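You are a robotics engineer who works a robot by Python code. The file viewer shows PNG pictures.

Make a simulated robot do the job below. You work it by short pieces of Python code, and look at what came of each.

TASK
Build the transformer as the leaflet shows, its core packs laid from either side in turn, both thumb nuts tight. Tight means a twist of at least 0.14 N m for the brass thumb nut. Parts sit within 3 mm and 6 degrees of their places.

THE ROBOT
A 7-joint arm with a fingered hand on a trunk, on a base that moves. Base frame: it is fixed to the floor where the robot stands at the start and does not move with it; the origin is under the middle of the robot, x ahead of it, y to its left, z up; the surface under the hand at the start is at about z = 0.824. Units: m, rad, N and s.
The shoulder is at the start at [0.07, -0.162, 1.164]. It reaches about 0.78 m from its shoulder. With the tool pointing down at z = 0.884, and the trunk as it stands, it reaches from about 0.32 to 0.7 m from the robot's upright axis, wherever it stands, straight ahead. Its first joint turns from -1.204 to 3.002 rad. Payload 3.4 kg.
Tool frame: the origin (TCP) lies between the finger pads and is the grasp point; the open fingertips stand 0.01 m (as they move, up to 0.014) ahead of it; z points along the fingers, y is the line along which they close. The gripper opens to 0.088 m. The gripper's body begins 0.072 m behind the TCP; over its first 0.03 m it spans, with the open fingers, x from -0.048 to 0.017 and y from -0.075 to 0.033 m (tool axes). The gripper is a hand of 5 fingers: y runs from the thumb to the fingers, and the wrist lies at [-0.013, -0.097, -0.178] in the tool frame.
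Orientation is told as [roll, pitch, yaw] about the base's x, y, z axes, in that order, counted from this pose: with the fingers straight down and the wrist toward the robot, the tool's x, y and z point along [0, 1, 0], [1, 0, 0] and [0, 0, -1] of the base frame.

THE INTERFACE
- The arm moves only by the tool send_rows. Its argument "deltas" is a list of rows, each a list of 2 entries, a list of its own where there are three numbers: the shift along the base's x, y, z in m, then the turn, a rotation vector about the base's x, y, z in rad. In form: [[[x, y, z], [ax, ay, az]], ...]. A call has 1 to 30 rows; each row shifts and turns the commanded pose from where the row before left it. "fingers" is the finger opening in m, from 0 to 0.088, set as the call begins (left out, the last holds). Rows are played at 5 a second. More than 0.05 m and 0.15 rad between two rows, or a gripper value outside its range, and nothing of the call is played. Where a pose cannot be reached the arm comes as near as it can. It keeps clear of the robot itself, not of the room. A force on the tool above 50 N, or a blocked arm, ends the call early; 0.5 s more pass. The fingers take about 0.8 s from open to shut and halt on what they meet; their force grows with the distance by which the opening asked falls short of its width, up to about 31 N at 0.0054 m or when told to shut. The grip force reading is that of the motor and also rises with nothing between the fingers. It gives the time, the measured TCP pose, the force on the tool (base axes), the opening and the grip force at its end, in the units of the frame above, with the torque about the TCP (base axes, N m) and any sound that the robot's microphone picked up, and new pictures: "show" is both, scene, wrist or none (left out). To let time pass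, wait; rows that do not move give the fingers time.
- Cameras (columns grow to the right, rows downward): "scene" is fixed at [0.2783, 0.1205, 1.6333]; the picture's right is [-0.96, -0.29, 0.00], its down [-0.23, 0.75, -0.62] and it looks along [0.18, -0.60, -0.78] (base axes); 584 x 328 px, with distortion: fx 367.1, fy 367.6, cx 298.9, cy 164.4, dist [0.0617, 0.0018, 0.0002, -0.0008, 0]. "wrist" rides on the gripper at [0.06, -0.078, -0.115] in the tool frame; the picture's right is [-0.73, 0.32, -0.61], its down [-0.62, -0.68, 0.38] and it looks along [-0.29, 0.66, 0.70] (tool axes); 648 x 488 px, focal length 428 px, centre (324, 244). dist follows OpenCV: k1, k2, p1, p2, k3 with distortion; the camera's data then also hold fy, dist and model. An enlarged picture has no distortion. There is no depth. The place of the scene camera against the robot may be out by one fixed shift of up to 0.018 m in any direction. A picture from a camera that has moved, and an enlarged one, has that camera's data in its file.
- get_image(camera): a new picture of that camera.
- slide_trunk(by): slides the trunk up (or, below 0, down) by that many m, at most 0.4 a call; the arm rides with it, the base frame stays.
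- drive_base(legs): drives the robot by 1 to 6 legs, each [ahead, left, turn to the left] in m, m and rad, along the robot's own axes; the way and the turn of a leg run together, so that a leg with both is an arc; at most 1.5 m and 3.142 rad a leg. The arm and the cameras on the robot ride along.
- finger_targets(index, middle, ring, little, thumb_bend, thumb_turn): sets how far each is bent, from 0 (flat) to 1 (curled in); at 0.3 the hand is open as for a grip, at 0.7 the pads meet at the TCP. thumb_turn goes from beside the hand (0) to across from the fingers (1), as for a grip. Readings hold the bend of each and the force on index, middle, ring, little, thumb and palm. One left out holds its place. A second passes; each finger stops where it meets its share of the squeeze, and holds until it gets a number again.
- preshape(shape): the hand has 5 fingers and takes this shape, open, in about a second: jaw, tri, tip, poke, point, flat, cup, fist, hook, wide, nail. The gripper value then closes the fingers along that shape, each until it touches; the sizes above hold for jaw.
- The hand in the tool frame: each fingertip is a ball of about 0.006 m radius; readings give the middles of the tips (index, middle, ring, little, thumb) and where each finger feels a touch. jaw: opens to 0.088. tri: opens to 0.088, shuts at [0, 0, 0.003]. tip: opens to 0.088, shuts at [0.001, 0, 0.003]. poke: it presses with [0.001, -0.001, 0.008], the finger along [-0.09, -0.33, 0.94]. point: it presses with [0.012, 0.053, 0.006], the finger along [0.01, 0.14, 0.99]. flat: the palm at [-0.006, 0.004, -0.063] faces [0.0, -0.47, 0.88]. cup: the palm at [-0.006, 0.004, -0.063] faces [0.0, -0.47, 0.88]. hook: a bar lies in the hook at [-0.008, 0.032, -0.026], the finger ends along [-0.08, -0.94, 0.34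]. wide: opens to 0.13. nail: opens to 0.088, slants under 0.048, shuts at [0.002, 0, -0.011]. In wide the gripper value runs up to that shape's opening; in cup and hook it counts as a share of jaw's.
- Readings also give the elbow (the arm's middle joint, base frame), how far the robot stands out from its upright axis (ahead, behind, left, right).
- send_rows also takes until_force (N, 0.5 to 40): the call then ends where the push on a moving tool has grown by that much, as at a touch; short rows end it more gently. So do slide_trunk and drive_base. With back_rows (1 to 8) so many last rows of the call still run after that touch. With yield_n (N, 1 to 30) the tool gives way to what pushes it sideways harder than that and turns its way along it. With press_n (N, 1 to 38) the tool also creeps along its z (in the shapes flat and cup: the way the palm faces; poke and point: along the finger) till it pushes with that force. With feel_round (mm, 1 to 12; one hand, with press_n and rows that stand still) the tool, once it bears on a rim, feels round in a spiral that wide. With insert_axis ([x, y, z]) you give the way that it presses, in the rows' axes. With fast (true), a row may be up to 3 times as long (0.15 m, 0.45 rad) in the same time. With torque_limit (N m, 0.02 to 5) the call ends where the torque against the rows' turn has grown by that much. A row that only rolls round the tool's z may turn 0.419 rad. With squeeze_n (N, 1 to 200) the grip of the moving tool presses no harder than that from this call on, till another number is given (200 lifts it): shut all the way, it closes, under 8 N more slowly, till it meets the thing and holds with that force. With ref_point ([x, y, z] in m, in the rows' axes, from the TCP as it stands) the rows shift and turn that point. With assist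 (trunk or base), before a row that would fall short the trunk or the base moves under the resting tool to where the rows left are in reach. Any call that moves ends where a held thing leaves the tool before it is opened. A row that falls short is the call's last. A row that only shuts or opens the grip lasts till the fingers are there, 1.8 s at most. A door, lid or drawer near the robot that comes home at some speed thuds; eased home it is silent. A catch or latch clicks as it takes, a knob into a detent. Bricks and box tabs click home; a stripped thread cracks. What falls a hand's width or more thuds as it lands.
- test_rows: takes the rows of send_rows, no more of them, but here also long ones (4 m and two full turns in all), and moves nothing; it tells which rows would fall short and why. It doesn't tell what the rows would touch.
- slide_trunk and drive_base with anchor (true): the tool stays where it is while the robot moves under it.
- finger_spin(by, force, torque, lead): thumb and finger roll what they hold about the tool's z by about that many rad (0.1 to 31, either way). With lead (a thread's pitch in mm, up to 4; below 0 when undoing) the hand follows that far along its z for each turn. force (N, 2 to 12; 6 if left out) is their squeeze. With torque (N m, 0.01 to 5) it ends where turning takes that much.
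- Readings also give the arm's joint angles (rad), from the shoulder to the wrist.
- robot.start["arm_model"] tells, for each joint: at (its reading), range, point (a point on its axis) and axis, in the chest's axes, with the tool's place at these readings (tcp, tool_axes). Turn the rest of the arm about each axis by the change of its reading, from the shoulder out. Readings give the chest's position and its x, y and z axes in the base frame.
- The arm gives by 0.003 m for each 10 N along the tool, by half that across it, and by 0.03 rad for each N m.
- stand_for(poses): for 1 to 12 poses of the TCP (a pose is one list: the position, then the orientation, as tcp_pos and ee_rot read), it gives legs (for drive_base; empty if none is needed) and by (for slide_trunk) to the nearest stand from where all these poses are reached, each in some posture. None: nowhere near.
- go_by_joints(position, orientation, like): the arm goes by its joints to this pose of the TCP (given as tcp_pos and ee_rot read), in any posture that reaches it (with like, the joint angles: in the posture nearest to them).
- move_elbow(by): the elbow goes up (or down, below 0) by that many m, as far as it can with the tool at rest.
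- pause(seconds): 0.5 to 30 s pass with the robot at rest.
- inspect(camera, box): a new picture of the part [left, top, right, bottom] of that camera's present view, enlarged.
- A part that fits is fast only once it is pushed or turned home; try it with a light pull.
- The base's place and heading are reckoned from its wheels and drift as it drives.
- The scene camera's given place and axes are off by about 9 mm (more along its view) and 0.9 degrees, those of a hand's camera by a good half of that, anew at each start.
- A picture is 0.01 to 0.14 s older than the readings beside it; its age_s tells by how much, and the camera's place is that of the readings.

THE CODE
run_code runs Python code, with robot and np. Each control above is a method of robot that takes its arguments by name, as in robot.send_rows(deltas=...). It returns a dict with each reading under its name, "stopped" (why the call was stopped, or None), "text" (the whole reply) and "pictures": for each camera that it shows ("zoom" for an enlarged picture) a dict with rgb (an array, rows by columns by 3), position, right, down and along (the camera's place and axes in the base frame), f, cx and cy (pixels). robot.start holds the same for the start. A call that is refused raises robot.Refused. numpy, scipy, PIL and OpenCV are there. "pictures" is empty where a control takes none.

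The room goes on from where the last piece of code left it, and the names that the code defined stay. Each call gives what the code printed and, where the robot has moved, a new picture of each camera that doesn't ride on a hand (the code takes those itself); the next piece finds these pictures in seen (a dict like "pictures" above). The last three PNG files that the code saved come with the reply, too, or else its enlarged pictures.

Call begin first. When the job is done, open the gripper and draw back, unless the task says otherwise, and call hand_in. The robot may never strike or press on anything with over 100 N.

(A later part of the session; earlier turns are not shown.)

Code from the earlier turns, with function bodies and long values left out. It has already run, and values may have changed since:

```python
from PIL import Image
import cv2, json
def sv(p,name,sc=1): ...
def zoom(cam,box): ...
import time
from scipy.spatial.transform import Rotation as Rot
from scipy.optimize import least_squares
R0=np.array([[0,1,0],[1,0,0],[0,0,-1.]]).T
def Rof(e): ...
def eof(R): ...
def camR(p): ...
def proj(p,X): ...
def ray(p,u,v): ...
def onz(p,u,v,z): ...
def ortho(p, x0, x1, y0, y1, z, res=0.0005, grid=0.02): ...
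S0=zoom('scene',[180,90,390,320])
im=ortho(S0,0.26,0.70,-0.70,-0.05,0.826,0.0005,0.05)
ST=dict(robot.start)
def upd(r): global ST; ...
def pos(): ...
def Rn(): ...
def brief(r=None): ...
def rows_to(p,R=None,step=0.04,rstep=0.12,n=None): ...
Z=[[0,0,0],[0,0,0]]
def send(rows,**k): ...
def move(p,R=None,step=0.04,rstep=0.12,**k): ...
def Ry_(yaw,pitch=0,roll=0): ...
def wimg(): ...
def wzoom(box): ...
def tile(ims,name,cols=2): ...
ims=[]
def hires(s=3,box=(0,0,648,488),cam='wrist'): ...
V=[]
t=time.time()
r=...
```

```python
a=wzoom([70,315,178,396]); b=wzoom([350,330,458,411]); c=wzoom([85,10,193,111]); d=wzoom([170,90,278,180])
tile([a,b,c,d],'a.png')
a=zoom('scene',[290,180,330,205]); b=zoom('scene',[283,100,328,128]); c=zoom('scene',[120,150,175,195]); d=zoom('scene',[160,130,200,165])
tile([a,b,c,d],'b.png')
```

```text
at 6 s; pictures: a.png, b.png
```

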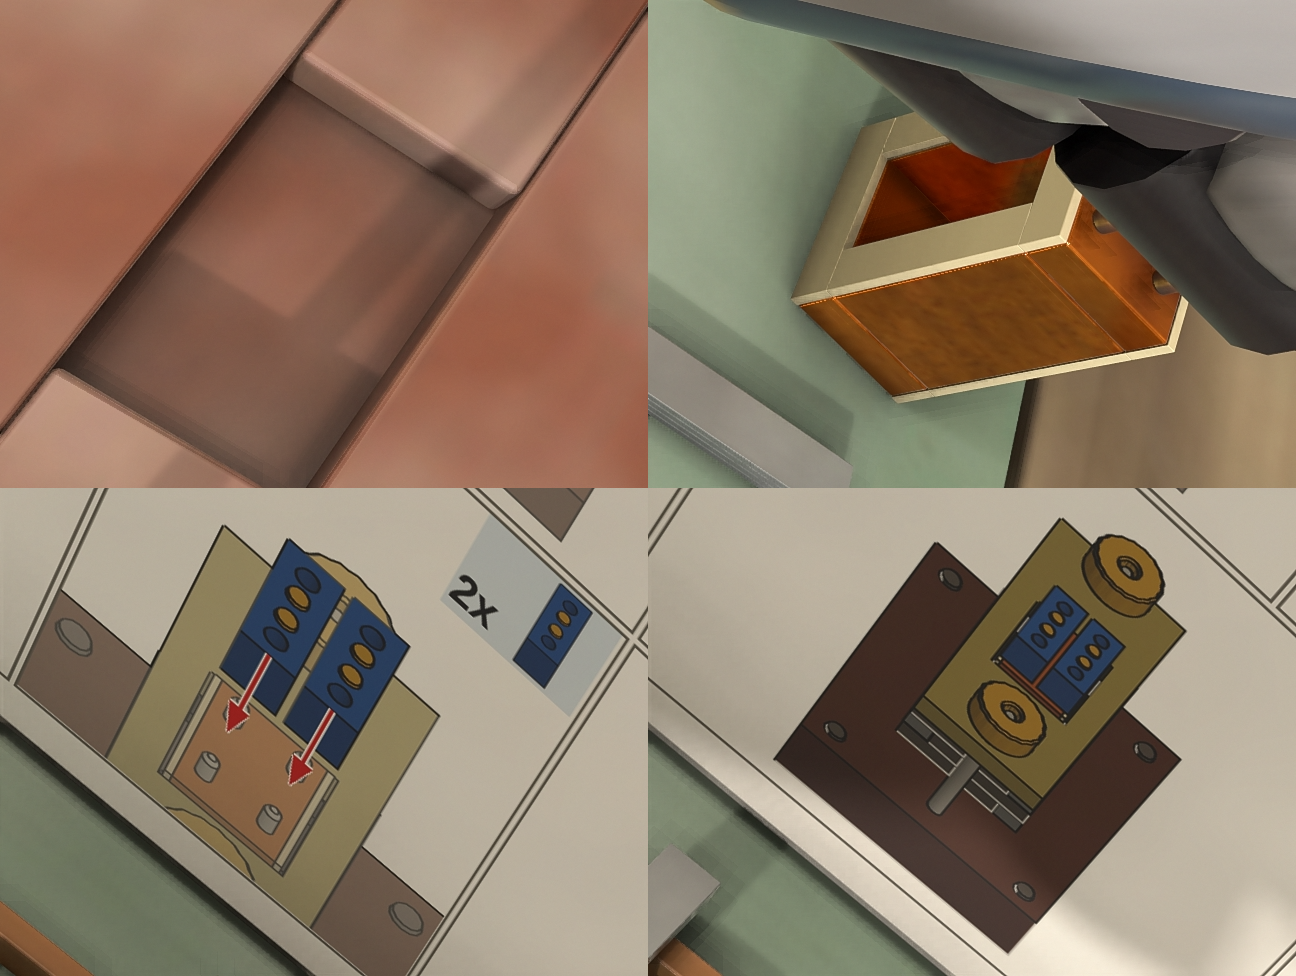

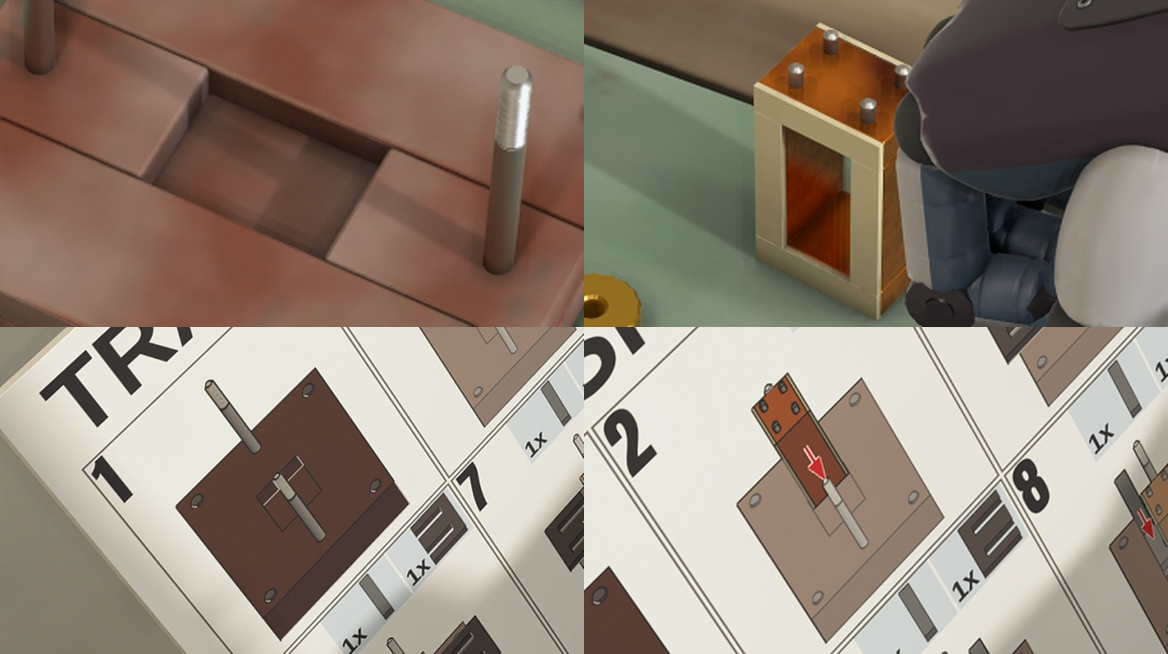

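```python
Cn=np.array([0.06,-0.078,-0.115])
Rc0=V[0]['R'].T@camR(V[0]); Cn=V[0]['R'].T@(V[0]['position']-V[0]['tcp']); print(Cn,Rc0)
def viewpose(T,R,d,uv=(200,330)):
    dr=Rc0@np.array([(uv[0]-324)/427.7,(uv[1]-244)/427.7,1]); dr/=np.linalg.norm(dr)
    return np.array(T)-R@(Cn+d*dr)
def settle(n=2): return send([Z]*n)
T=[0.415,-0.40,0.84]
for yaw,pitch,roll,d in [(-0.19,0,0,0.28),(0.5,0,0,0.28),(1.2,0,0,0.28),(-0.19,0.25,-0.2,0.28),(-1.0,0,0,0.28),(-1.76,0,0,0.28)]:
    R=Rof([roll,pitch,yaw]); p=viewpose(T,R,d); print(p)
    rr=robot.test_rows(deltas=rows_to(p,R)); 
    if 'every row' not in rr['text']: print(rr['text']); continue
    move(p,R); settle(); brief(); print(ST['joint angles'],ST['elbow']); V.append(hires(2))
tile([cv2.resize(v['rgb'],(644,484),interpolation=cv2.INTER_AREA) for v in V[1:]],'a.png',2)
```

```text
[ 0.05926177 -0.07890847 -0.1160638 ] [[-0.72591219 -0.62364809 -0.28996343]
 [ 0.3212386  -0.6802984   0.65885012]
 [-0.60806645  0.38514263  0.69412658]]
[ 0.3802928  -0.3985748   0.97422522]
t 7.8 p [0.3807, -0.3981, 0.9772] e [0.001, 0.003, -0.188] F [-0.2, -0.1, -0.3] M [0.02, 0.0, 0.0] w 0.0003 g 0.1 ff [0.1, 0.0, 0.0, 0.1, 0.0, 0.0] stop None
[0.538, 1.897, -0.794, 2.201, -2.0, 0.738, -2.239] [0.0474, -0.4596, 1.2406]
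[ 0.38732501 -0.42099324  0.97422522]
t 10.9 p [0.3877, -0.4199, 0.9738] e [0.004, -0.002, 0.497] F [-0.3, -0.1, -0.6] M [-0.03, 0.01, -0.02] w 0.0003 g 0.2 ff [0.0, 0.1, 0.0, 0.1, 0.0, 0.0] stop None
[-0.368, 2.389, -0.667, 1.834, -2.412, -0.555, -2.073] [0.1679, -0.3897, 1.3564]
[ 0.40735722 -0.43388523  0.97422522]
t 13.8 p [0.4068, -0.4335, 0.9743] e [0.001, -0.003, 1.199] F [-0.1, -1.0, 0.7] M [0.01, -0.01, 0.01] w 0.0003 g 0.2 ff [0.0, 0.0, 0.0, 0.1, 0.1, 0.1] stop None
[-0.691, 2.368, -0.475, 1.36, -2.723, -1.154, -2.274] [0.2253, -0.3851, 1.3114]
[ 0.41860614 -0.37868346  0.97695121]
would fall short: row 10, 11, 12 (row 10: joint 2, 5 at its end (1 is at the shoulder); short by 0.005 m and 0.105 rad; another posture of the arm reaches the last pose; with assist the robot looks for a place from which the rows are in reach)
fingertips at the last pose, as now bent (base frame): [[0.43, -0.366, 1.023], [0.426, -0.377, 1.026], [0.424, -0.389, 1.033], [0.423, -0.398, 1.038], [0.44, -0.363, 0.985]]
[ 0.39210169 -0.37387934  0.97422522]
t 18.6 p [0.3929, -0.374, 0.9739] e [-0.006, 0.002, -0.999] F [0.1, -0.6, 0.2] M [0.01, -0.02, 0.02] w 0.0003 g 0.1 ff [0.0, 0.1, 0.1, 0.0, 0.0, 0.0] stop None
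[-0.386, 2.094, 0.037, 2.278, -2.096, 1.216, -1.047] [0.156, -0.4306, 1.2959]
[ 0.41639756 -0.36529167  0.97422522]
t 21.0 p [0.4173, -0.3658, 0.9753] e [-0.004, -0.002, -1.762] F [0.5, 0.1, -0.1] M [0.01, -0.01, 0.02] w 0.0003 g 0.0 ff [0.0, 0.1, 0.0, 0.1, 0.0, 0.1] stop None
[-0.721, 2.424, 0.248, 1.953, -1.536, 1.333, -0.541] [0.246, -0.358, 1.3254]
at 21 s; pictures: scene, a.png
```

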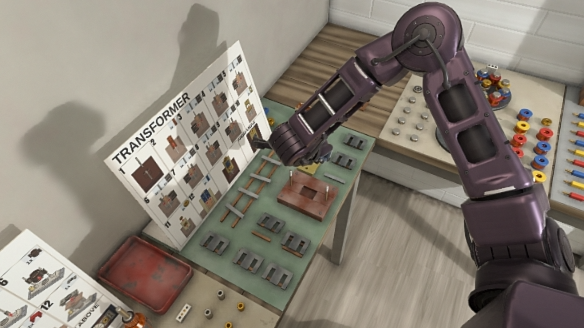

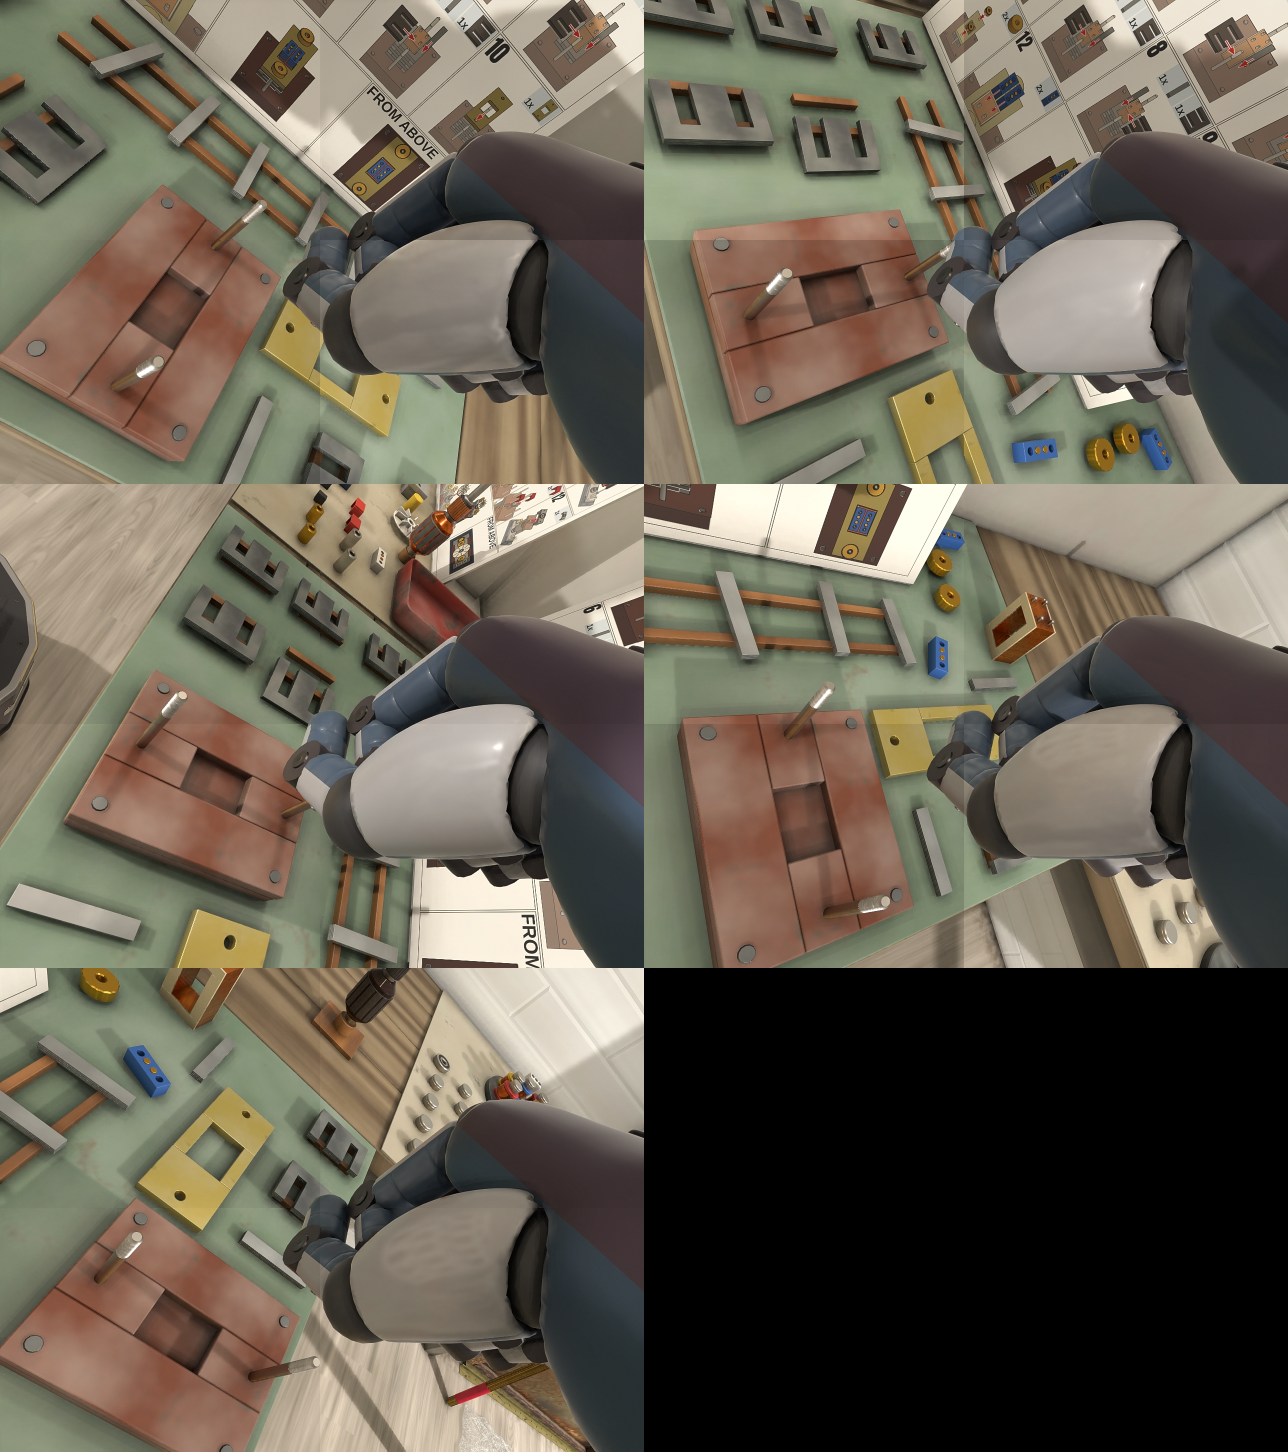

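```python
for v in V:
    print(np.round(v['R'].T@(v['position']-v['tcp']),4), np.round(Rot.from_matrix(Rc0.T@v['R'].T@camR(v)).as_rotvec(),4))
# rough pixel guesses (half-size picture coordinates)
G={0:{'FL':(239/2,531/2),'FR':(419/2,656/2),'NR':(242/2,945/2),'H1':(469/2,738/2),'H2':(649/2,860/2),'SN':(178/2,850/2),'SF':(393/2,548/2)},
1:{'FL':(167,202),'FR':(265,278),'NL':(36,348),'NR':(179,432),'H1':(290,328),'H2':(385,399),'SN':(158,361),'SF':(262,204)},
2:{'FL':(884-644,225),'FR':(933-644,331),'NL':(721-644,244),'NR':(763-644,394),'H1':(929-644,398),'SN':(787-644,273)},
3:{'FR':(275,876-484),'NL':(163,688-484),'NR':(100,803-484),'H1':(229,942-484),'SN':(182,695-484)},
4:{'FL':(708-644,733-484),'FR':(851-644,723-484),'NL':(746-644,954-484),'NR':(896-644,894-484),'H1':(894-644,741-484),'SF':(830-644,686-484),'SN':(886-644,902-484)},
5:{'FL':(33,1343-968),'FR':(140,1219-968),'NR':(284,1321-968),'H1':(180,1196-968),'H2':(246,1114-968),'SF':(136,1237-968),'SN':(317,1361-968)}}
crops=[]
for i in G:
    for k,(u,v) in G[i].items():
        im=cv2.getRectSubPix(V[i]['rgb'],(50,50),(2*u,2*v)); im=cv2.resize(im,(150,150),interpolation=cv2.INTER_CUBIC)
        cv2.drawMarker(im,(75,75),(0,255,0),cv2.MARKER_CROSS,8,1); cv2.putText(im,f'{i}{k}',(2,12),0,0.45,(255,255,0),1); crops.append(im)
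tile(crops,'a.png',8)
```

```text
[ 0.0593 -0.0789 -0.1161] [-0. -0.  0.]
[ 0.0603 -0.0781 -0.1151] [-0.002  -0.0005 -0.0001]
[ 0.0601 -0.0776 -0.1141] [-0.0017  0.0002 -0.0012]
[ 0.0601 -0.0783 -0.1153] [-0.0002 -0.0016 -0.0018]
[ 0.0589 -0.0783 -0.1156] [-0.0025 -0.0021  0.0018]
[ 0.0599 -0.0769 -0.1145] [-0.0025 -0.0047  0.0017]
at 21 s; pictures: a.png
```

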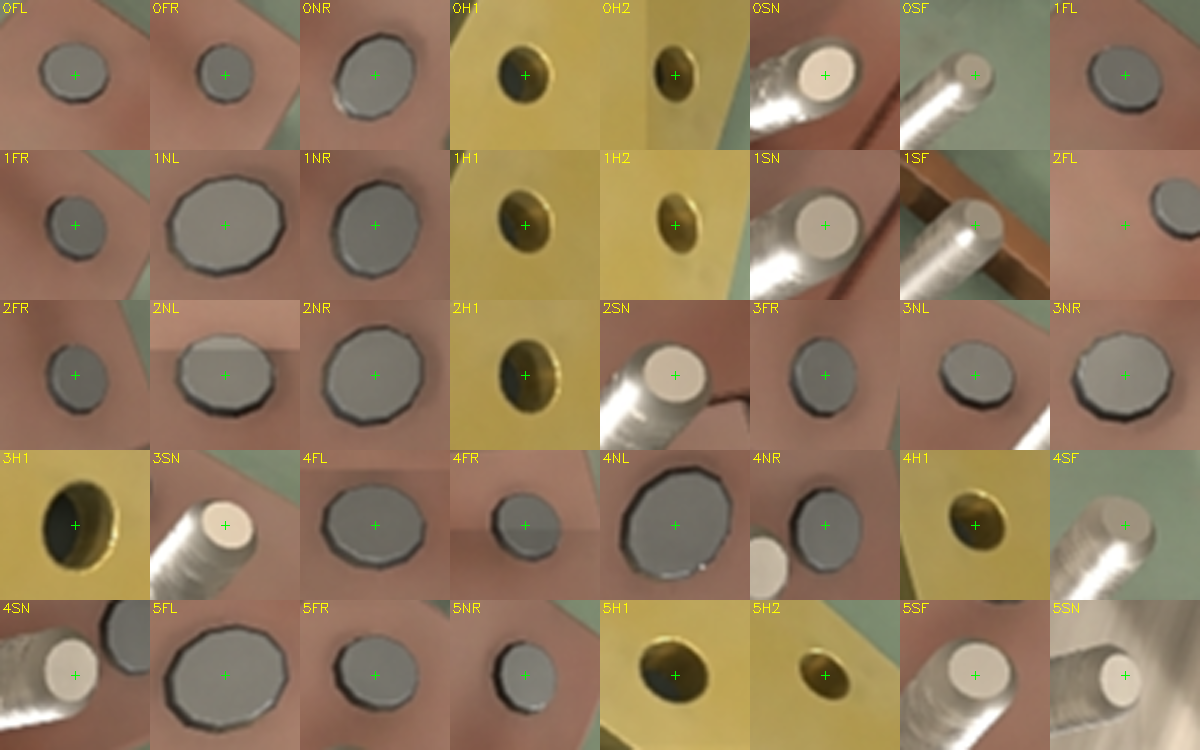

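```python
off={'0FL':(0,-3),'0FR':(2,-2),'0NR':(2,1),'0H1':(0,-1),'0H2':(0,-1),'0SN':(2,-2),'0SF':(-2,-3),'1FL':(1,2),'1FR':(3,1),'1NL':(0,-1),'1NR':(2,3),'1H1':(0,-4),'1H2':(4,-3),'1SN':(2,2),'1SF':(4,-7),'2FL':(54,-19),'2FR':(4,2),'2NL':(1,-3),'2NR':(-1,-2),'2H1':(5,1),'2SN':(0,-2),'3FR':(0,0),'3NL':(3,-3),'3NR':(-2,-1),'3H1':(6,1),'3SN':(2,0),'4FL':(-1,-1),'4FR':(4,0),'4NL':(2,-2),'4NR':(3,4),'4H1':(3,-5),'4SF':(0,-6),'4SN':(-4,-5),'5FL':(1,1),'5FR':(3,-3),'5NR':(2,2),'5H1':(-1,-4),'5H2':(0,-2),'5SF':(4,-5),'5SN':(-5,3)}
OBS=[(i,k,np.array([2*u+(off[f'{i}{k}'][0]+.5)/3,2*v+(off[f'{i}{k}'][1]+.5)/3])) for i in G for k,(u,v) in G[i].items()]
names=sorted({k for _,k,_ in OBS})
def corr(p,h):
    q=dict(p); R=camR(p); q['position']=p['position']+R@h[:3]; R2=R@Rot.from_rotvec(h[3:6]).as_matrix()
    q['right'],q['down'],q['along']=R2.T; 
    if len(h)>6: q['f']=p['f']*(1+h[6])
    return q
def tri(obs):
    A=np.zeros((3,3)); b=np.zeros(3)
    for p,uv in obs:
        d=ray(p,*uv); M=np.eye(3)-np.outer(d,d); A+=M; b+=M@p['position']
    return np.linalg.solve(A,b)
X0=np.array([tri([(V[i],uv) for i,k2,uv in OBS if k2==k]) for k in names])
def res(x,nh):
    h=x[:nh]; X=x[nh:].reshape(-1,3); C=[corr(v,h) for v in V]
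    return np.concatenate([proj(C[i],X[names.index(k)])[0]-uv for i,k,uv in OBS]+[h[:3]/0.005*0.5,h[3:6]/0.009*0.5])
for nh in (6,7):
    s=least_squares(res,np.r_[np.zeros(nh),X0.ravel()],args=(nh,),x_scale=0.001)
    print(nh,np.round(s.x[:nh],5),np.sqrt(np.mean(s.fun**2))); 
    print(np.round(np.sqrt(np.diag(np.linalg.inv(s.jac.T@s.jac)))[:nh+3]*0.5,5))
    for k,X in zip(names,s.x[nh:].reshape(-1,3)): print(k,np.round(X,4))
    if nh==6: HE=s.x[:6].copy(); s6=s
for (i,k,uv),e in zip(OBS,s6.fun[:-6].reshape(-1,2)): print(i,k,np.round(e,1),end='; ')
```

```text
6 [ 0.02287 -0.01858 -0.01948 -0.02373  0.01413  0.03121] 1.5009751519634793
[0.00285 0.00183 0.00319 0.00271 0.00243 0.00283 0.00027 0.00032 0.00464]
FL [ 0.4828 -0.3515  0.8906]
FR [ 0.4649 -0.4293  0.8909]
H1 [ 0.4473 -0.4651  0.8744]
H2 [ 0.4253 -0.5633  0.874 ]
NL [ 0.3776 -0.3272  0.8909]
NR [ 0.3599 -0.4052  0.8906]
SF [ 0.4701 -0.3897  0.9516]
SN [ 0.3725 -0.3672  0.952 ]
7 [ 0.02262 -0.01853 -0.01883 -0.02352  0.01564  0.03167 -0.00385] 1.49949889922422
[0.00286 0.00183 0.00323 0.00272 0.00273 0.00286 0.00312 0.00027 0.00032
 0.00464]
FL [ 0.4828 -0.3516  0.8909]
FR [ 0.4649 -0.4294  0.891 ]
H1 [ 0.4473 -0.4652  0.8745]
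H2 [ 0.4251 -0.5637  0.874 ]
NL [ 0.3777 -0.3272  0.8911]
NR [ 0.3599 -0.4052  0.8908]
SF [ 0.4701 -0.3897  0.9517]
SN [ 0.3726 -0.3672  0.9521]
0 FL [ 0.  -0.4]; 0 FR [-0.4 -0.1]; 0 NR [-0.4 -0.2]; 0 H1 [-0.5  0.1]; 0 H2 [ 0.7 -0. ]; 0 SN [ 0.2 -0.7]; 0 SF [0.1 0.1]; 1 FL [-0.5  0. ]; 1 FR [-0.8 -0.1]; 1 NL [-1.1 -1. ]; 1 NR [-0.4 -0.5]; 1 H1 [-0.5 -0.4]; 1 H2 [ 0.  -0.1]; 1 SN [-0.9 -0.3]; 1 SF [-0.   1.7]; 2 FL [-1.   2.2]; 2 FR [-1.6  2. ]; 2 NL [-3.3  0.8]; 2 NR [-2.3  2.8]; 2 H1 [-1.4  2.1]; 2 SN [-3.2  2.3]; 3 FR [1.7 0.2]; 3 NL [ 1.7 -0.1]; 3 NR [ 2.5 -0.4]; 3 H1 [ 1.6 -0.1]; 3 SN [ 1.6 -0.4]; 4 FL [ 0.5 -3.5]; 4 FR [-0.  -2.7]; 4 NL [ 1.1 -2.3]; 4 NR [ 0.6 -2.8]; 4 H1 [ 0.1 -2.3]; 4 SF [ 0.4 -2.6]; 4 SN [ 1.  -4.1]; 5 FL [0.9 2.3]; 5 FR [1.1 1.3]; 5 NR [0.7 1.7]; 5 H1 [0.8 1.2]; 5 H2 [-0.1  0.7]; 5 SF [0.1 1.8]; 5 SN [1.2 2.5];
at 21 s; pictures: none, as the robot has not moved
```

```python
for yaw,pitch,roll,d in [(-0.8,0.35,0.0,0.28),(-0.19,0,-0.45,0.28),(-0.19,-0.4,0.0,0.26),(-0.19,0,0.35,0.28),(0.2,0.35,0,0.28)]:
    R=Rof([roll,pitch,yaw]); p=viewpose(T,R,d,(180,300)); print(p)
    if p[2]<0.95: p[2]=0.95
    rr=robot.test_rows(deltas=rows_to(p,R)); 
    if 'every row' not in rr['text']: print(rr['text']); continue
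    move(p,R); settle(); brief(); print(ST['joint angles'],ST['elbow']); V.append(hires(2))
tile([cv2.resize(v['rgb'],(644,484),interpolation=cv2.INTER_AREA) for v in V[6:]],'a.png',2)
```

```text
[ 0.40059787 -0.42214345  0.98044141]
t 23.8 p [0.3984, -0.4232, 0.9796] e [0.003, 0.35, -0.8] F [-0.2, -0.1, 0.1] M [0.01, 0.0, -0.02] w 0.0003 g 0.0 ff [0.0, 0.0, 0.0, 0.1, 0.0, 0.0] stop None
[-0.236, 1.972, -0.059, 1.868, -1.566, 1.049, -1.934] [0.128, -0.4463, 1.275]
[ 0.37972834 -0.35751236  0.97180384]
t 26.5 p [0.38, -0.3573, 0.9724] e [-0.446, -0.001, -0.186] F [1.1, 0.1, -1.0] M [0.02, -0.03, -0.03] w 0.0003 g 0.1 ff [0.0, 0.1, 0.0, 0.1, 0.0, 0.0] stop None
[-0.401, 2.124, -0.014, 2.435, -2.41, 1.164, -1.67] [0.1576, -0.4246, 1.3017]
[ 0.33456232 -0.41319814  0.93368168]
t 29.5 p [0.3341, -0.4123, 0.9502] e [0.005, -0.399, -0.197] F [0.0, -0.7, 0.0] M [-0.02, 0.0, 0.02] w 0.0003 g 0.1 ff [0.1, 0.0, 0.0, 0.2, 0.0, 0.0] stop None
[1.47, 2.117, -1.871, 2.393, -2.84, 0.513, -1.92] [-0.0673, -0.4416, 1.1607]
[ 0.35986336 -0.46080375  0.95698033]
t 32.8 p [0.3609, -0.4615, 0.9578] e [0.345, 0.002, -0.185] F [-0.5, -0.4, 0.3] M [-0.01, -0.02, -0.02] w 0.0003 g 0.1 ff [0.0, 0.0, 0.1, 0.1, 0.0, 0.1] stop None
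[-0.318, 2.297, -0.867, 1.817, -2.08, -0.555, -1.78] [0.1453, -0.4063, 1.3373]
[ 0.42585156 -0.42408313  0.98044141]
would fall short: row 6 (row 6: joint 2, 5 at its end (1 is at the shoulder); short by 0.006 m and 0.052 rad; another posture of the arm reaches the last pose; with assist the robot looks for a place from which the rows are in reach)
fingertips at the last pose, as now bent (base frame): [[0.438, -0.418, 1.026], [0.438, -0.43, 1.027], [0.44, -0.443, 1.032], [0.443, -0.453, 1.035], [0.442, -0.405, 0.989]]
at 33 s; pictures: scene, a.png
```

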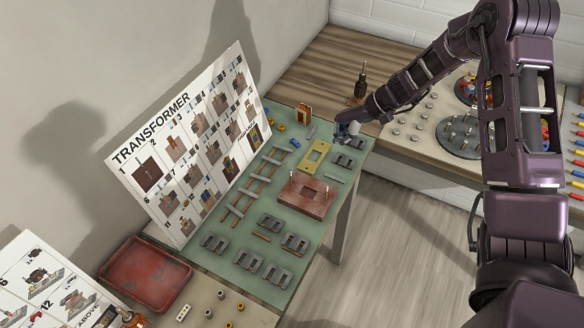

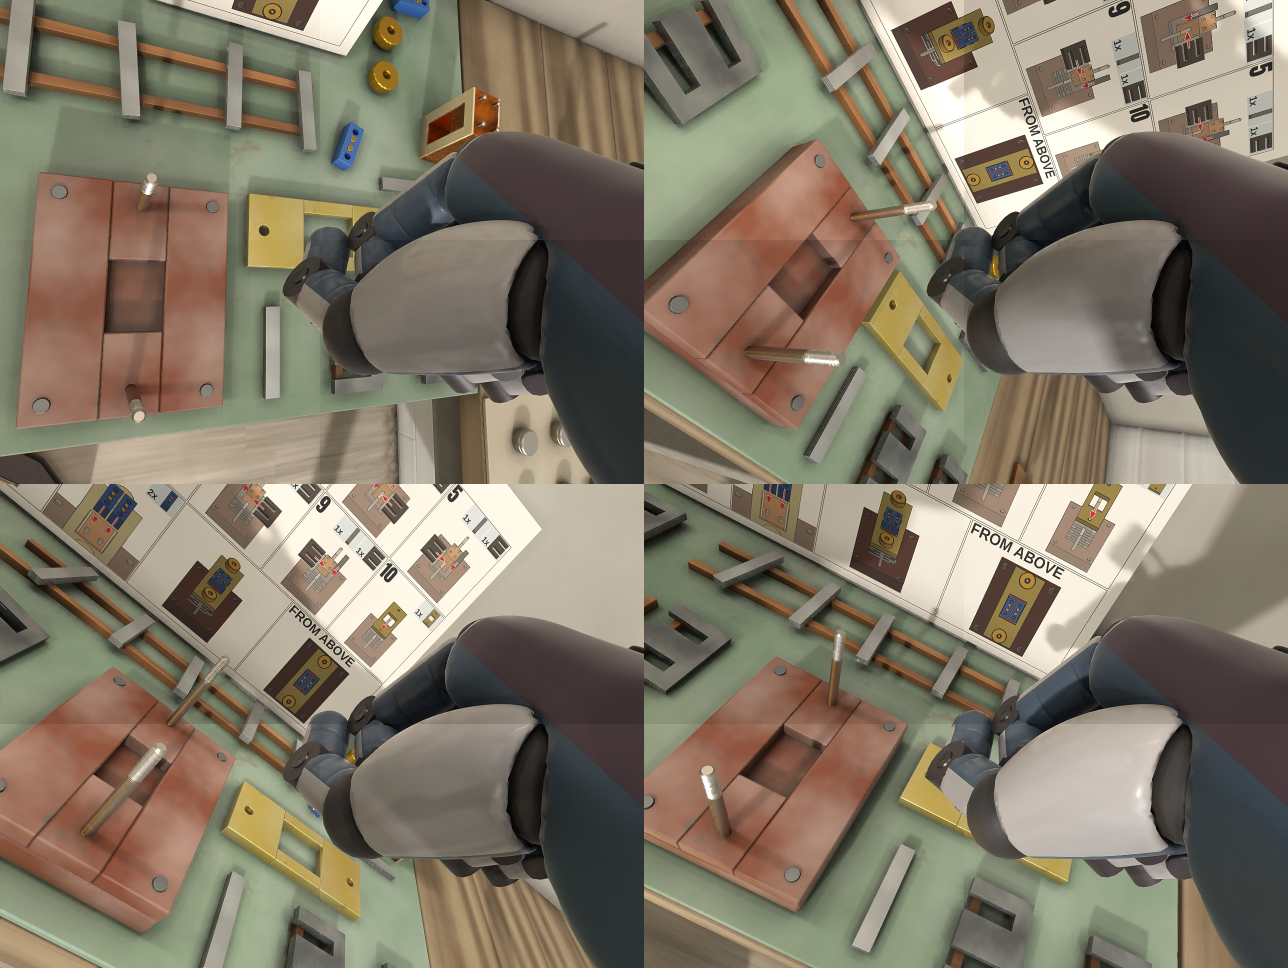

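```python
G2={6:{'FL':(59,191),'FR':(212,206),'NL':(41,405),'NR':(206,390),'H1':(264,230),'SF':(152,178),'SN':(139,417)},
7:{'FL':(819-644,161),'FR':(889-644,257),'NL':(678-644,304),'NR':(797-644,402),'H1':(893-644,305),'H2':(949-644,379),'SN':(836-644,360)},
8:{'FL':(119,681-484),'FR':(221,757-484),'NR':(159,884-484),'H1':(249,811-484),'H2':(350,882-484),'SF':(225,659-484),'SN':(161,747-484)},
9:{'FL':(780-644,671-484),'FR':(893-644,729-484),'NR':(792-644,874-484),'SF':(840-644,633-484),'SN':(708-644,771-484)}}
crops=[]
for i in G2:
    for k,(u,v) in G2[i].items():
        im=cv2.getRectSubPix(V[i]['rgb'],(50,50),(2*u,2*v)); im=cv2.resize(im,(150,150),interpolation=cv2.INTER_CUBIC)
        cv2.drawMarker(im,(75,75),(0,255,0),cv2.MARKER_CROSS,8,1); cv2.putText(im,f'{i}{k}',(2,12),0,0.45,(255,255,0),1); crops.append(im)
tile(crops,'a.png',7)
```

```text
at 33 s; pictures: a.png
```

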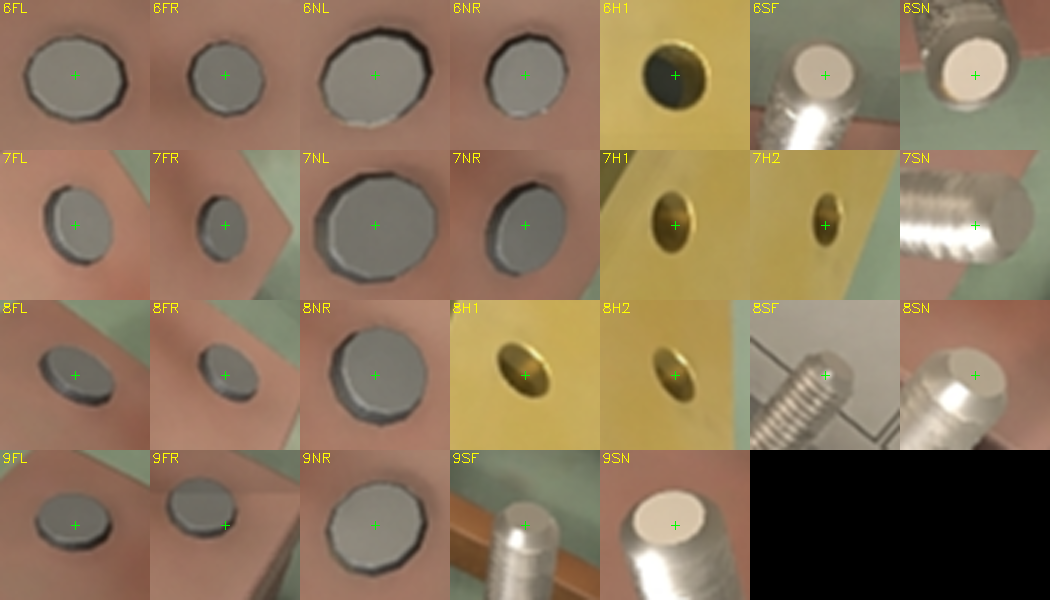

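```python
off.update({'6FL':(0,3),'6FR':(2,3),'6NL':(-1,4),'6NR':(1,3),'6H1':(1,1),'6SF':(-1,-3),'6SN':(0,-5),'7FL':(7,-1),'7FR':(1,4),'7NL':(5,1),'7NR':(5,5),'7H1':(-2,-3),'7H2':(3,-6),'7SN':(37,-7),'8FL':(3,-4),'8FR':(5,-5),'8NR':(7,-3),'8H1':(0,-6),'8H2':(1,-1),'8SF':(8,-6),'8SN':(1,-5),'9FL':(-1,-7),'9FR':(-23,-20),'9NR':(0,1),'9SF':(1,-7),'9SN':(-6,-8)})
G.update(G2)
OBS=[(i,k,np.array([2*u+(off[f'{i}{k}'][0]+.5)/3,2*v+(off[f'{i}{k}'][1]+.5)/3])) for i in G for k,(u,v) in G[i].items()]
nv=len(V)
Cnom=np.array([0.06,-0.078,-0.115])
Rcn=Rot.from_matrix([v['R'].T@camR(v) for v in V]).mean().as_matrix(); print(Rcn, np.mean([v['R'].T@(v['position']-v['tcp']) for v in V],0))
def camfrom(v,tp,tR,h):
    q=dict(v); q['position']=tp+tR@(Cnom+h[:3]); R2=tR@Rcn@Rot.from_rotvec(h[3:6]).as_matrix(); q['right'],q['down'],q['along']=R2.T; return q
def tool_from_cam(v):
    R=camR(v)@Rcn.T; return v['position']-R@Cnom,R
def res(x,mode):
    h=x[:6]; X=x[6:6+3*len(names)].reshape(-1,3); N=x[6+3*len(names):].reshape(-1,6); C=[]
    for v,n in zip(V,N):
        pc,Rc=tool_from_cam(v)
        if mode==0: tp,tR=pc,Rc
        elif mode==1: tp,tR=v['tcp'],v['R']
        else: tp=(pc+v['tcp'])/2; tR=Rot.from_matrix([Rc,v['R']]).mean().as_matrix()
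        C.append(camfrom(v,tp+n[:3],Rot.from_rotvec(n[3:]).as_matrix()@tR,h))
    return np.concatenate([(proj(C[i],X[names.index(k)])[0]-uv)/0.4 for i,k,uv in OBS]+[h[:3]/0.005,h[3:6]/0.009,(N[:,:3]/0.0006).ravel(),(N[:,3:]/0.002).ravel()])
SOL={}
for mode in (0,1,2):
    s=least_squares(res,np.r_[np.zeros(6),X0.ravel(),np.zeros(6*nv)],args=(mode,),x_scale=0.001); SOL[mode]=s
    print(mode,np.round(s.x[:6],5),'cost',s.cost,'pix rms',0.4*np.sqrt(np.mean(s.fun[:2*len(OBS)]**2))); 
    print(np.round(np.sqrt(np.diag(np.linalg.inv(s.jac.T@s.jac)))[:9],5))
    print({k:np.round(X,4).tolist() for k,X in zip(names,s.x[6:].reshape(-1,3))})
    print(np.round(s.x[6+3*len(names):].reshape(-1,6)*1000,1))
```

```text
[[-0.72646697 -0.62298068 -0.29007038]
 [ 0.3220136  -0.6814944   0.65717016]
 [-0.60708565  0.38400581  0.69569142]] [ 0.05980551 -0.07801816 -0.11519946]
0 [-0.00318  0.00579  0.00541 -0.00379 -0.00221  0.00564] cost 34.33605150555122 pix rms 0.2248387343719844
[0.00055 0.00086 0.00188 0.00191 0.00157 0.00196 0.00061 0.00053 0.00085]
{'FL': [0.4809, -0.3489, 0.8504], 'FR': [0.4658, -0.4274, 0.8504], 'H1': [0.4496, -0.464, 0.8336], 'H2': [0.4307, -0.5623, 0.8336], 'NL': [0.375, -0.3286, 0.85], 'NR': [0.3598, -0.4071, 0.8501], 'SF': [0.4695, -0.3874, 0.9118], 'SN': [0.3713, -0.3687, 0.9119]}
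[[ 0.3  0.5  0.3  0.8  0.3 -0.8]
 [-0.1 -0.  -0.1  0.4 -1.3 -0.7]
 [-0.9 -0.4  0.1  0.1 -0.  -0.6]
 [ 0.3  0.2  0.2 -1.5 -1.  -1.7]
 [ 0.6 -0.4  0.4 -0.4 -0.5  0.7]
 [-0.5  0.6  0.2 -1.   1.3 -0.3]
 [ 0.3 -0.3 -0.3 -0.2  0.9  1.1]
 [ 0.7 -0.2 -0.4  0.4  1.4 -0.6]
 [-0.2 -1.  -0.1  0.9 -1.3  1.2]
 [-0.5  0.9 -0.4  0.7  0.2  1.9]]
1 [-0.00389  0.0069   0.00739 -0.0034  -0.00365  0.00299] cost 31.714853271921058 pix rms 0.2221735293099446
[0.00054 0.00086 0.00188 0.00191 0.00157 0.00196 0.00061 0.00053 0.00084]
{'FL': [0.4801, -0.3492, 0.85], 'FR': [0.4654, -0.427, 0.8501], 'H1': [0.4494, -0.4633, 0.8336], 'H2': [0.4309, -0.5607, 0.8337], 'NL': [0.3751, -0.3293, 0.8499], 'NR': [0.3603, -0.4072, 0.8501], 'SF': [0.4691, -0.3874, 0.911], 'SN': [0.3717, -0.369, 0.9112]}
[[-0.3  0.1  0.8  0.1 -0.6  0.1]
 [-0.1  0.3 -0.1 -0.1 -1.1 -0.8]
 [-0.4 -0.3 -0.7  0.1 -0.4 -0.1]
 [ 0.   0.2  0.3 -0.7 -0.3  0.2]
 [-0.3 -0.4  0.8 -0.4 -0.3 -0.4]
 [-0.1 -0.  -0.8 -1.   0.4 -0.4]
 [ 0.3  0.8  0.3  0.2  1.2  0.3]
 [ 0.7 -0.4 -0.2  1.9  0.6 -0.3]
 [-0.3 -0.2  0.2 -0.6  0.6 -0.3]
 [ 0.5 -0.1 -0.6  0.5  0.4  1.4]]
2 [-0.00353  0.00633  0.00637 -0.00359 -0.00291  0.00431] cost 29.088460577939124 pix rms 0.2218014494044277
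[0.00055 0.00086 0.00188 0.00191 0.00157 0.00196 0.00061 0.00053 0.00085]
{'FL': [0.4805, -0.3491, 0.8502], 'FR': [0.4656, -0.4272, 0.8503], 'H1': [0.4495, -0.4636, 0.8336], 'H2': [0.4308, -0.5615, 0.8336], 'NL': [0.375, -0.329, 0.8499], 'NR': [0.3601, -0.4072, 0.8501], 'SF': [0.4693, -0.3874, 0.9114], 'SN': [0.3715, -0.3688, 0.9115]}
[[ 0.   0.3  0.5  0.4 -0.2 -0.3]
 [-0.1  0.1 -0.1  0.2 -1.2 -0.8]
 [-0.7 -0.4 -0.3  0.1 -0.2 -0.4]
 [ 0.1  0.2  0.2 -1.1 -0.7 -0.8]
 [ 0.1 -0.4  0.6 -0.4 -0.4  0.1]
 [-0.3  0.3 -0.3 -1.   0.9 -0.4]
 [ 0.3  0.3 -0.  -0.   1.   0.7]
 [ 0.7 -0.3 -0.3  1.1  1.  -0.4]
 [-0.2 -0.6  0.1  0.1 -0.3  0.5]
 [-0.   0.4 -0.5  0.6  0.3  1.6]]
at 33 s; pictures: none, as the robot has not moved
```

```python
def res2(x):
    X=x[6:6+3*len(names)].reshape(-1,3); g=lambda k:X[names.index(k)]
    return np.r_[res(x,2),(np.linalg.norm(g('SF')-g('SN'))-0.1)/0.0001,(np.linalg.norm(g('FL')-g('FR'))-0.08)/0.0001,
      (g('FL')[2]-g('FR')[2])/0.00005,(g('FL')[2]-g('NL')[2])/0.00005,(g('FL')[2]-g('NR')[2])/0.00005]
s=least_squares(res2,SOL[2].x,x_scale=0.001); HE=s.x[:6].copy(); print(np.round(HE,5),s.cost)
FP={k:X for k,X in zip(names,s.x[6:].reshape(-1,3))}; NN=s.x[6+3*len(names):].reshape(-1,6)
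def toolavg(v):
    pc,Rc=tool_from_cam(v); return (pc+v['tcp'])/2, Rot.from_matrix([Rc,v['R']]).mean().as_matrix()
def cal(v,n=np.zeros(6)):
    tp,tR=toolavg(v); tp=tp+n[:3]; tR=Rot.from_rotvec(n[3:]).as_matrix()@tR
    q=camfrom(v,tp,tR,HE); q['tp']=tp; q['tR']=tR; return q
C=[cal(v,n) for v,n in zip(V,NN)]
cen=np.mean([FP[k] for k in('FL','FR','NL','NR')],0); d=(FP['FL']+FP['FR']-FP['NL']-FP['NR']); YAW=np.arctan2(d[1],d[0]); print(cen,YAW)
RW=Rot.from_euler('z',YAW).as_matrix(); OW=np.array([cen[0],cen[1],0.0])
def W(x,y=None,z=None):
    a=np.array([x,y,z],float) if y is not None else np.array(x,float)
    return a@RW.T+OW
def toW(P): return (np.array(P)-OW)@RW
for k in FP: print(k,np.round(toW(FP[k]),4))
def orthoW(p,x0,x1,y0,y1,z,res=0.0002,grid=0.01):
    q=dict(p); q['position']=toW(p['position']); 
    for k in('right','down','along'): q[k]=np.array(p[k])@RW
    xs=np.arange(x1,x0,-res); ys=np.arange(y1,y0,-res)
    X,Y=np.meshgrid(xs,ys,indexing='ij'); P=np.stack([X.ravel(),Y.ravel(),np.full(X.size,z)],1)
    uv=proj(q,P).astype(np.float32).reshape(len(xs),len(ys),2)
    im=cv2.remap(np.asarray(p['rgb']).astype(np.uint8),uv[...,0],uv[...,1],cv2.INTER_CUBIC)
    if grid:
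        for x in np.arange(np.ceil(x0/grid)*grid,x1,grid):
            r=int(round((x1-x)/res)); cv2.putText(im,'%d'%round(x*1000),(2,r+4),0,0.38,(255,255,0),1)
            for y in np.arange(np.ceil(y0/grid)*grid,y1,grid):
                c=int(round((y1-y)/res)); cv2.drawMarker(im,(c,r),(0,255,255),cv2.MARKER_CROSS,5,1)
        for y in np.arange(np.ceil(y0/grid)*grid,y1,grid):
            c=int(round((y1-y)/res)); cv2.putText(im,'%d'%round(y*1000),(c-12,12),0,0.35,(255,255,0),1)
    return im
tile([orthoW(C[i],-0.07,0.07,-0.06,0.06,0.8492) for i in (6,1,3,4)],'a.png',2)
```

```text
[-0.00336  0.00597  0.00532 -0.00405 -0.00358  0.00441] 30.02888147792909
[ 0.42030432 -0.37794758  0.84995628] -0.1883016623621804
FL [0.054 0.04  0.85 ]
FR [ 0.054 -0.04   0.85 ]
H1 [ 0.0449 -0.079   0.8332]
H2 [ 0.0449 -0.1791  0.8332]
NL [-0.0539  0.04    0.8499]
NR [-0.054 -0.04   0.85 ]
SF [0.0501 0.     0.9115]
SN [-4.990e-02 -1.000e-04  9.118e-01]
at 33 s; pictures: a.png
```

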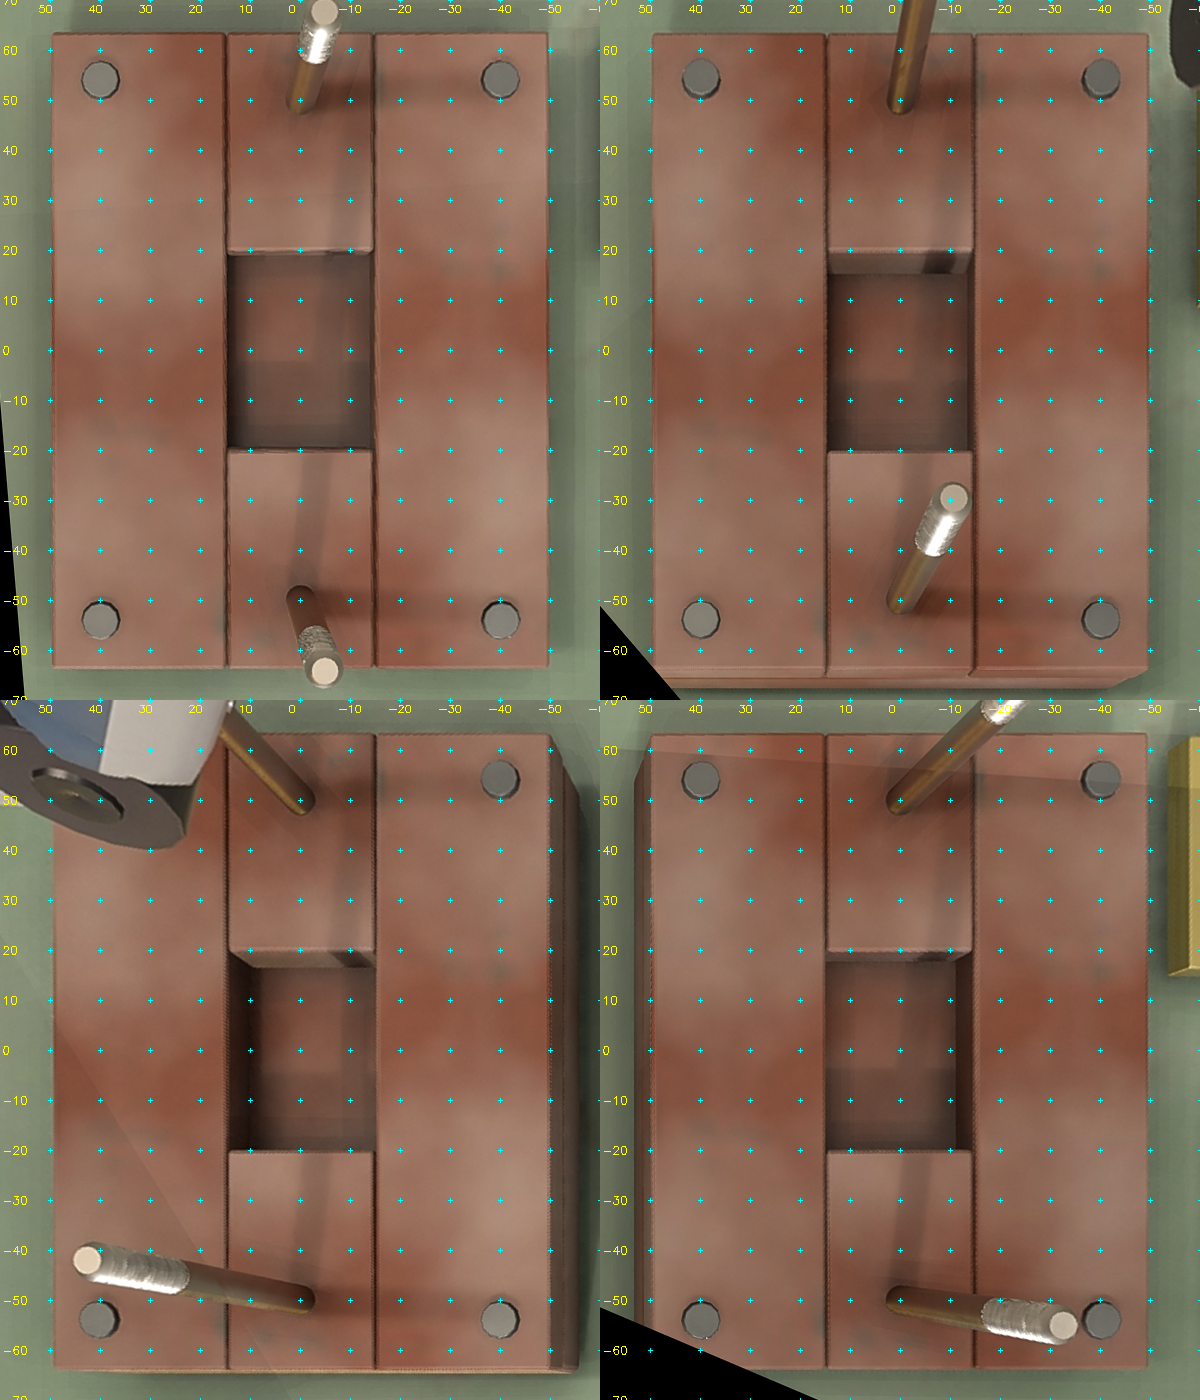

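```python
def go_view(T,yaw,pitch=0,roll=0,d=0.26,uv=(200,260),zmin=0.95,s=2):
    R=Rof([roll,pitch,yaw]); p=viewpose(T,R,d,uv); p[2]=max(p[2],zmin)
    rr=robot.test_rows(deltas=rows_to(p,R)); 
    if 'every row' not in rr['text']: print(p,rr['text']); return None
    move(p,R); settle(); brief(); v=hires(s); V.append(v); C.append(cal(v)); return len(V)-1
ids=[]
ids.append(go_view(W(0.0,0.16,0.83),-0.8,0.35,0,0.30))
ids.append(go_view(W(0.0,0.16,0.83),0.4,0,0,0.28,(180,200)))
ids.append(go_view(W(0.10,0.12,0.83),-0.19,0,0,0.30,(180,260)))
ids.append(go_view(W(-0.0,-0.16,0.83),-0.8,0.35,0,0.30))
ids.append(go_view(W(0.13,-0.18,0.83),-0.8,0.0,0,0.30,(200,260),0.98))
ids.append(go_view(W(0.13,-0.18,0.83),-0.19,0.0,0,0.30,(200,260),0.98))
print(ids)
tile([cv2.resize(V[i]['rgb'],(644,484),interpolation=cv2.INTER_AREA) for i in ids if i],'a.png',2)
```

```text
t 35.1 p [0.413, -0.2242, 0.9858] e [0.0, 0.349, -0.801] F [-1.8, -0.8, 0.5] M [0.0, 0.01, -0.03] w 0.0003 g 0.0 ff [0.0, 0.0, 0.0, 0.0, 0.1, 0.0] stop None
t 38.3 p [0.3969, -0.3139, 0.9499] e [0.004, -0.001, 0.403] F [-0.4, 0.3, -0.3] M [0.01, -0.04, 0.0] w 0.0003 g 0.1 ff [0.0, 0.0, 0.0, 0.0, 0.0, 0.0] stop None
t 40.3 p [0.4636, -0.3037, 0.9727] e [-0.001, 0.001, -0.194] F [-0.1, 0.0, -0.4] M [0.05, -0.03, 0.01] w 0.0003 g 0.0 ff [0.1, 0.0, 0.0, 0.0, 0.1, 0.0] stop None
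t 42.7 p [0.3531, -0.5376, 0.9869] e [0.002, 0.353, -0.799] F [1.0, -0.6, -0.1] M [-0.01, 0.03, 0.0] w 0.0003 g 0.0 ff [0.0, 0.0, 0.0, 0.0, 0.0, 0.0] stop None
t 44.5 p [0.4382, -0.5441, 0.9803] e [-0.001, -0.002, -0.8] F [0.1, -0.1, 0.2] M [-0.01, 0.02, 0.0] w 0.0003 g 0.1 ff [0.1, 0.0, 0.0, 0.1, 0.1, 0.0] stop None
[ 0.43342629 -0.59373754  0.98      ] would fall short: row 5, 6 (row 5: joint 7 at its end (1 is at the shoulder); short by 0.005 m and 0.052 rad; another posture of the arm reaches the last pose; with assist the robot looks for a place from which the rows are in reach)
fingertips at the last pose, as now bent (base frame): [[0.43, -0.591, 1.027], [0.426, -0.602, 1.028], [0.422, -0.614, 1.032], [0.42, -0.624, 1.035], [0.451, -0.583, 0.995]]
[10, 11, 12, 13, 14, None]
at 45 s; pictures: scene, a.png
```

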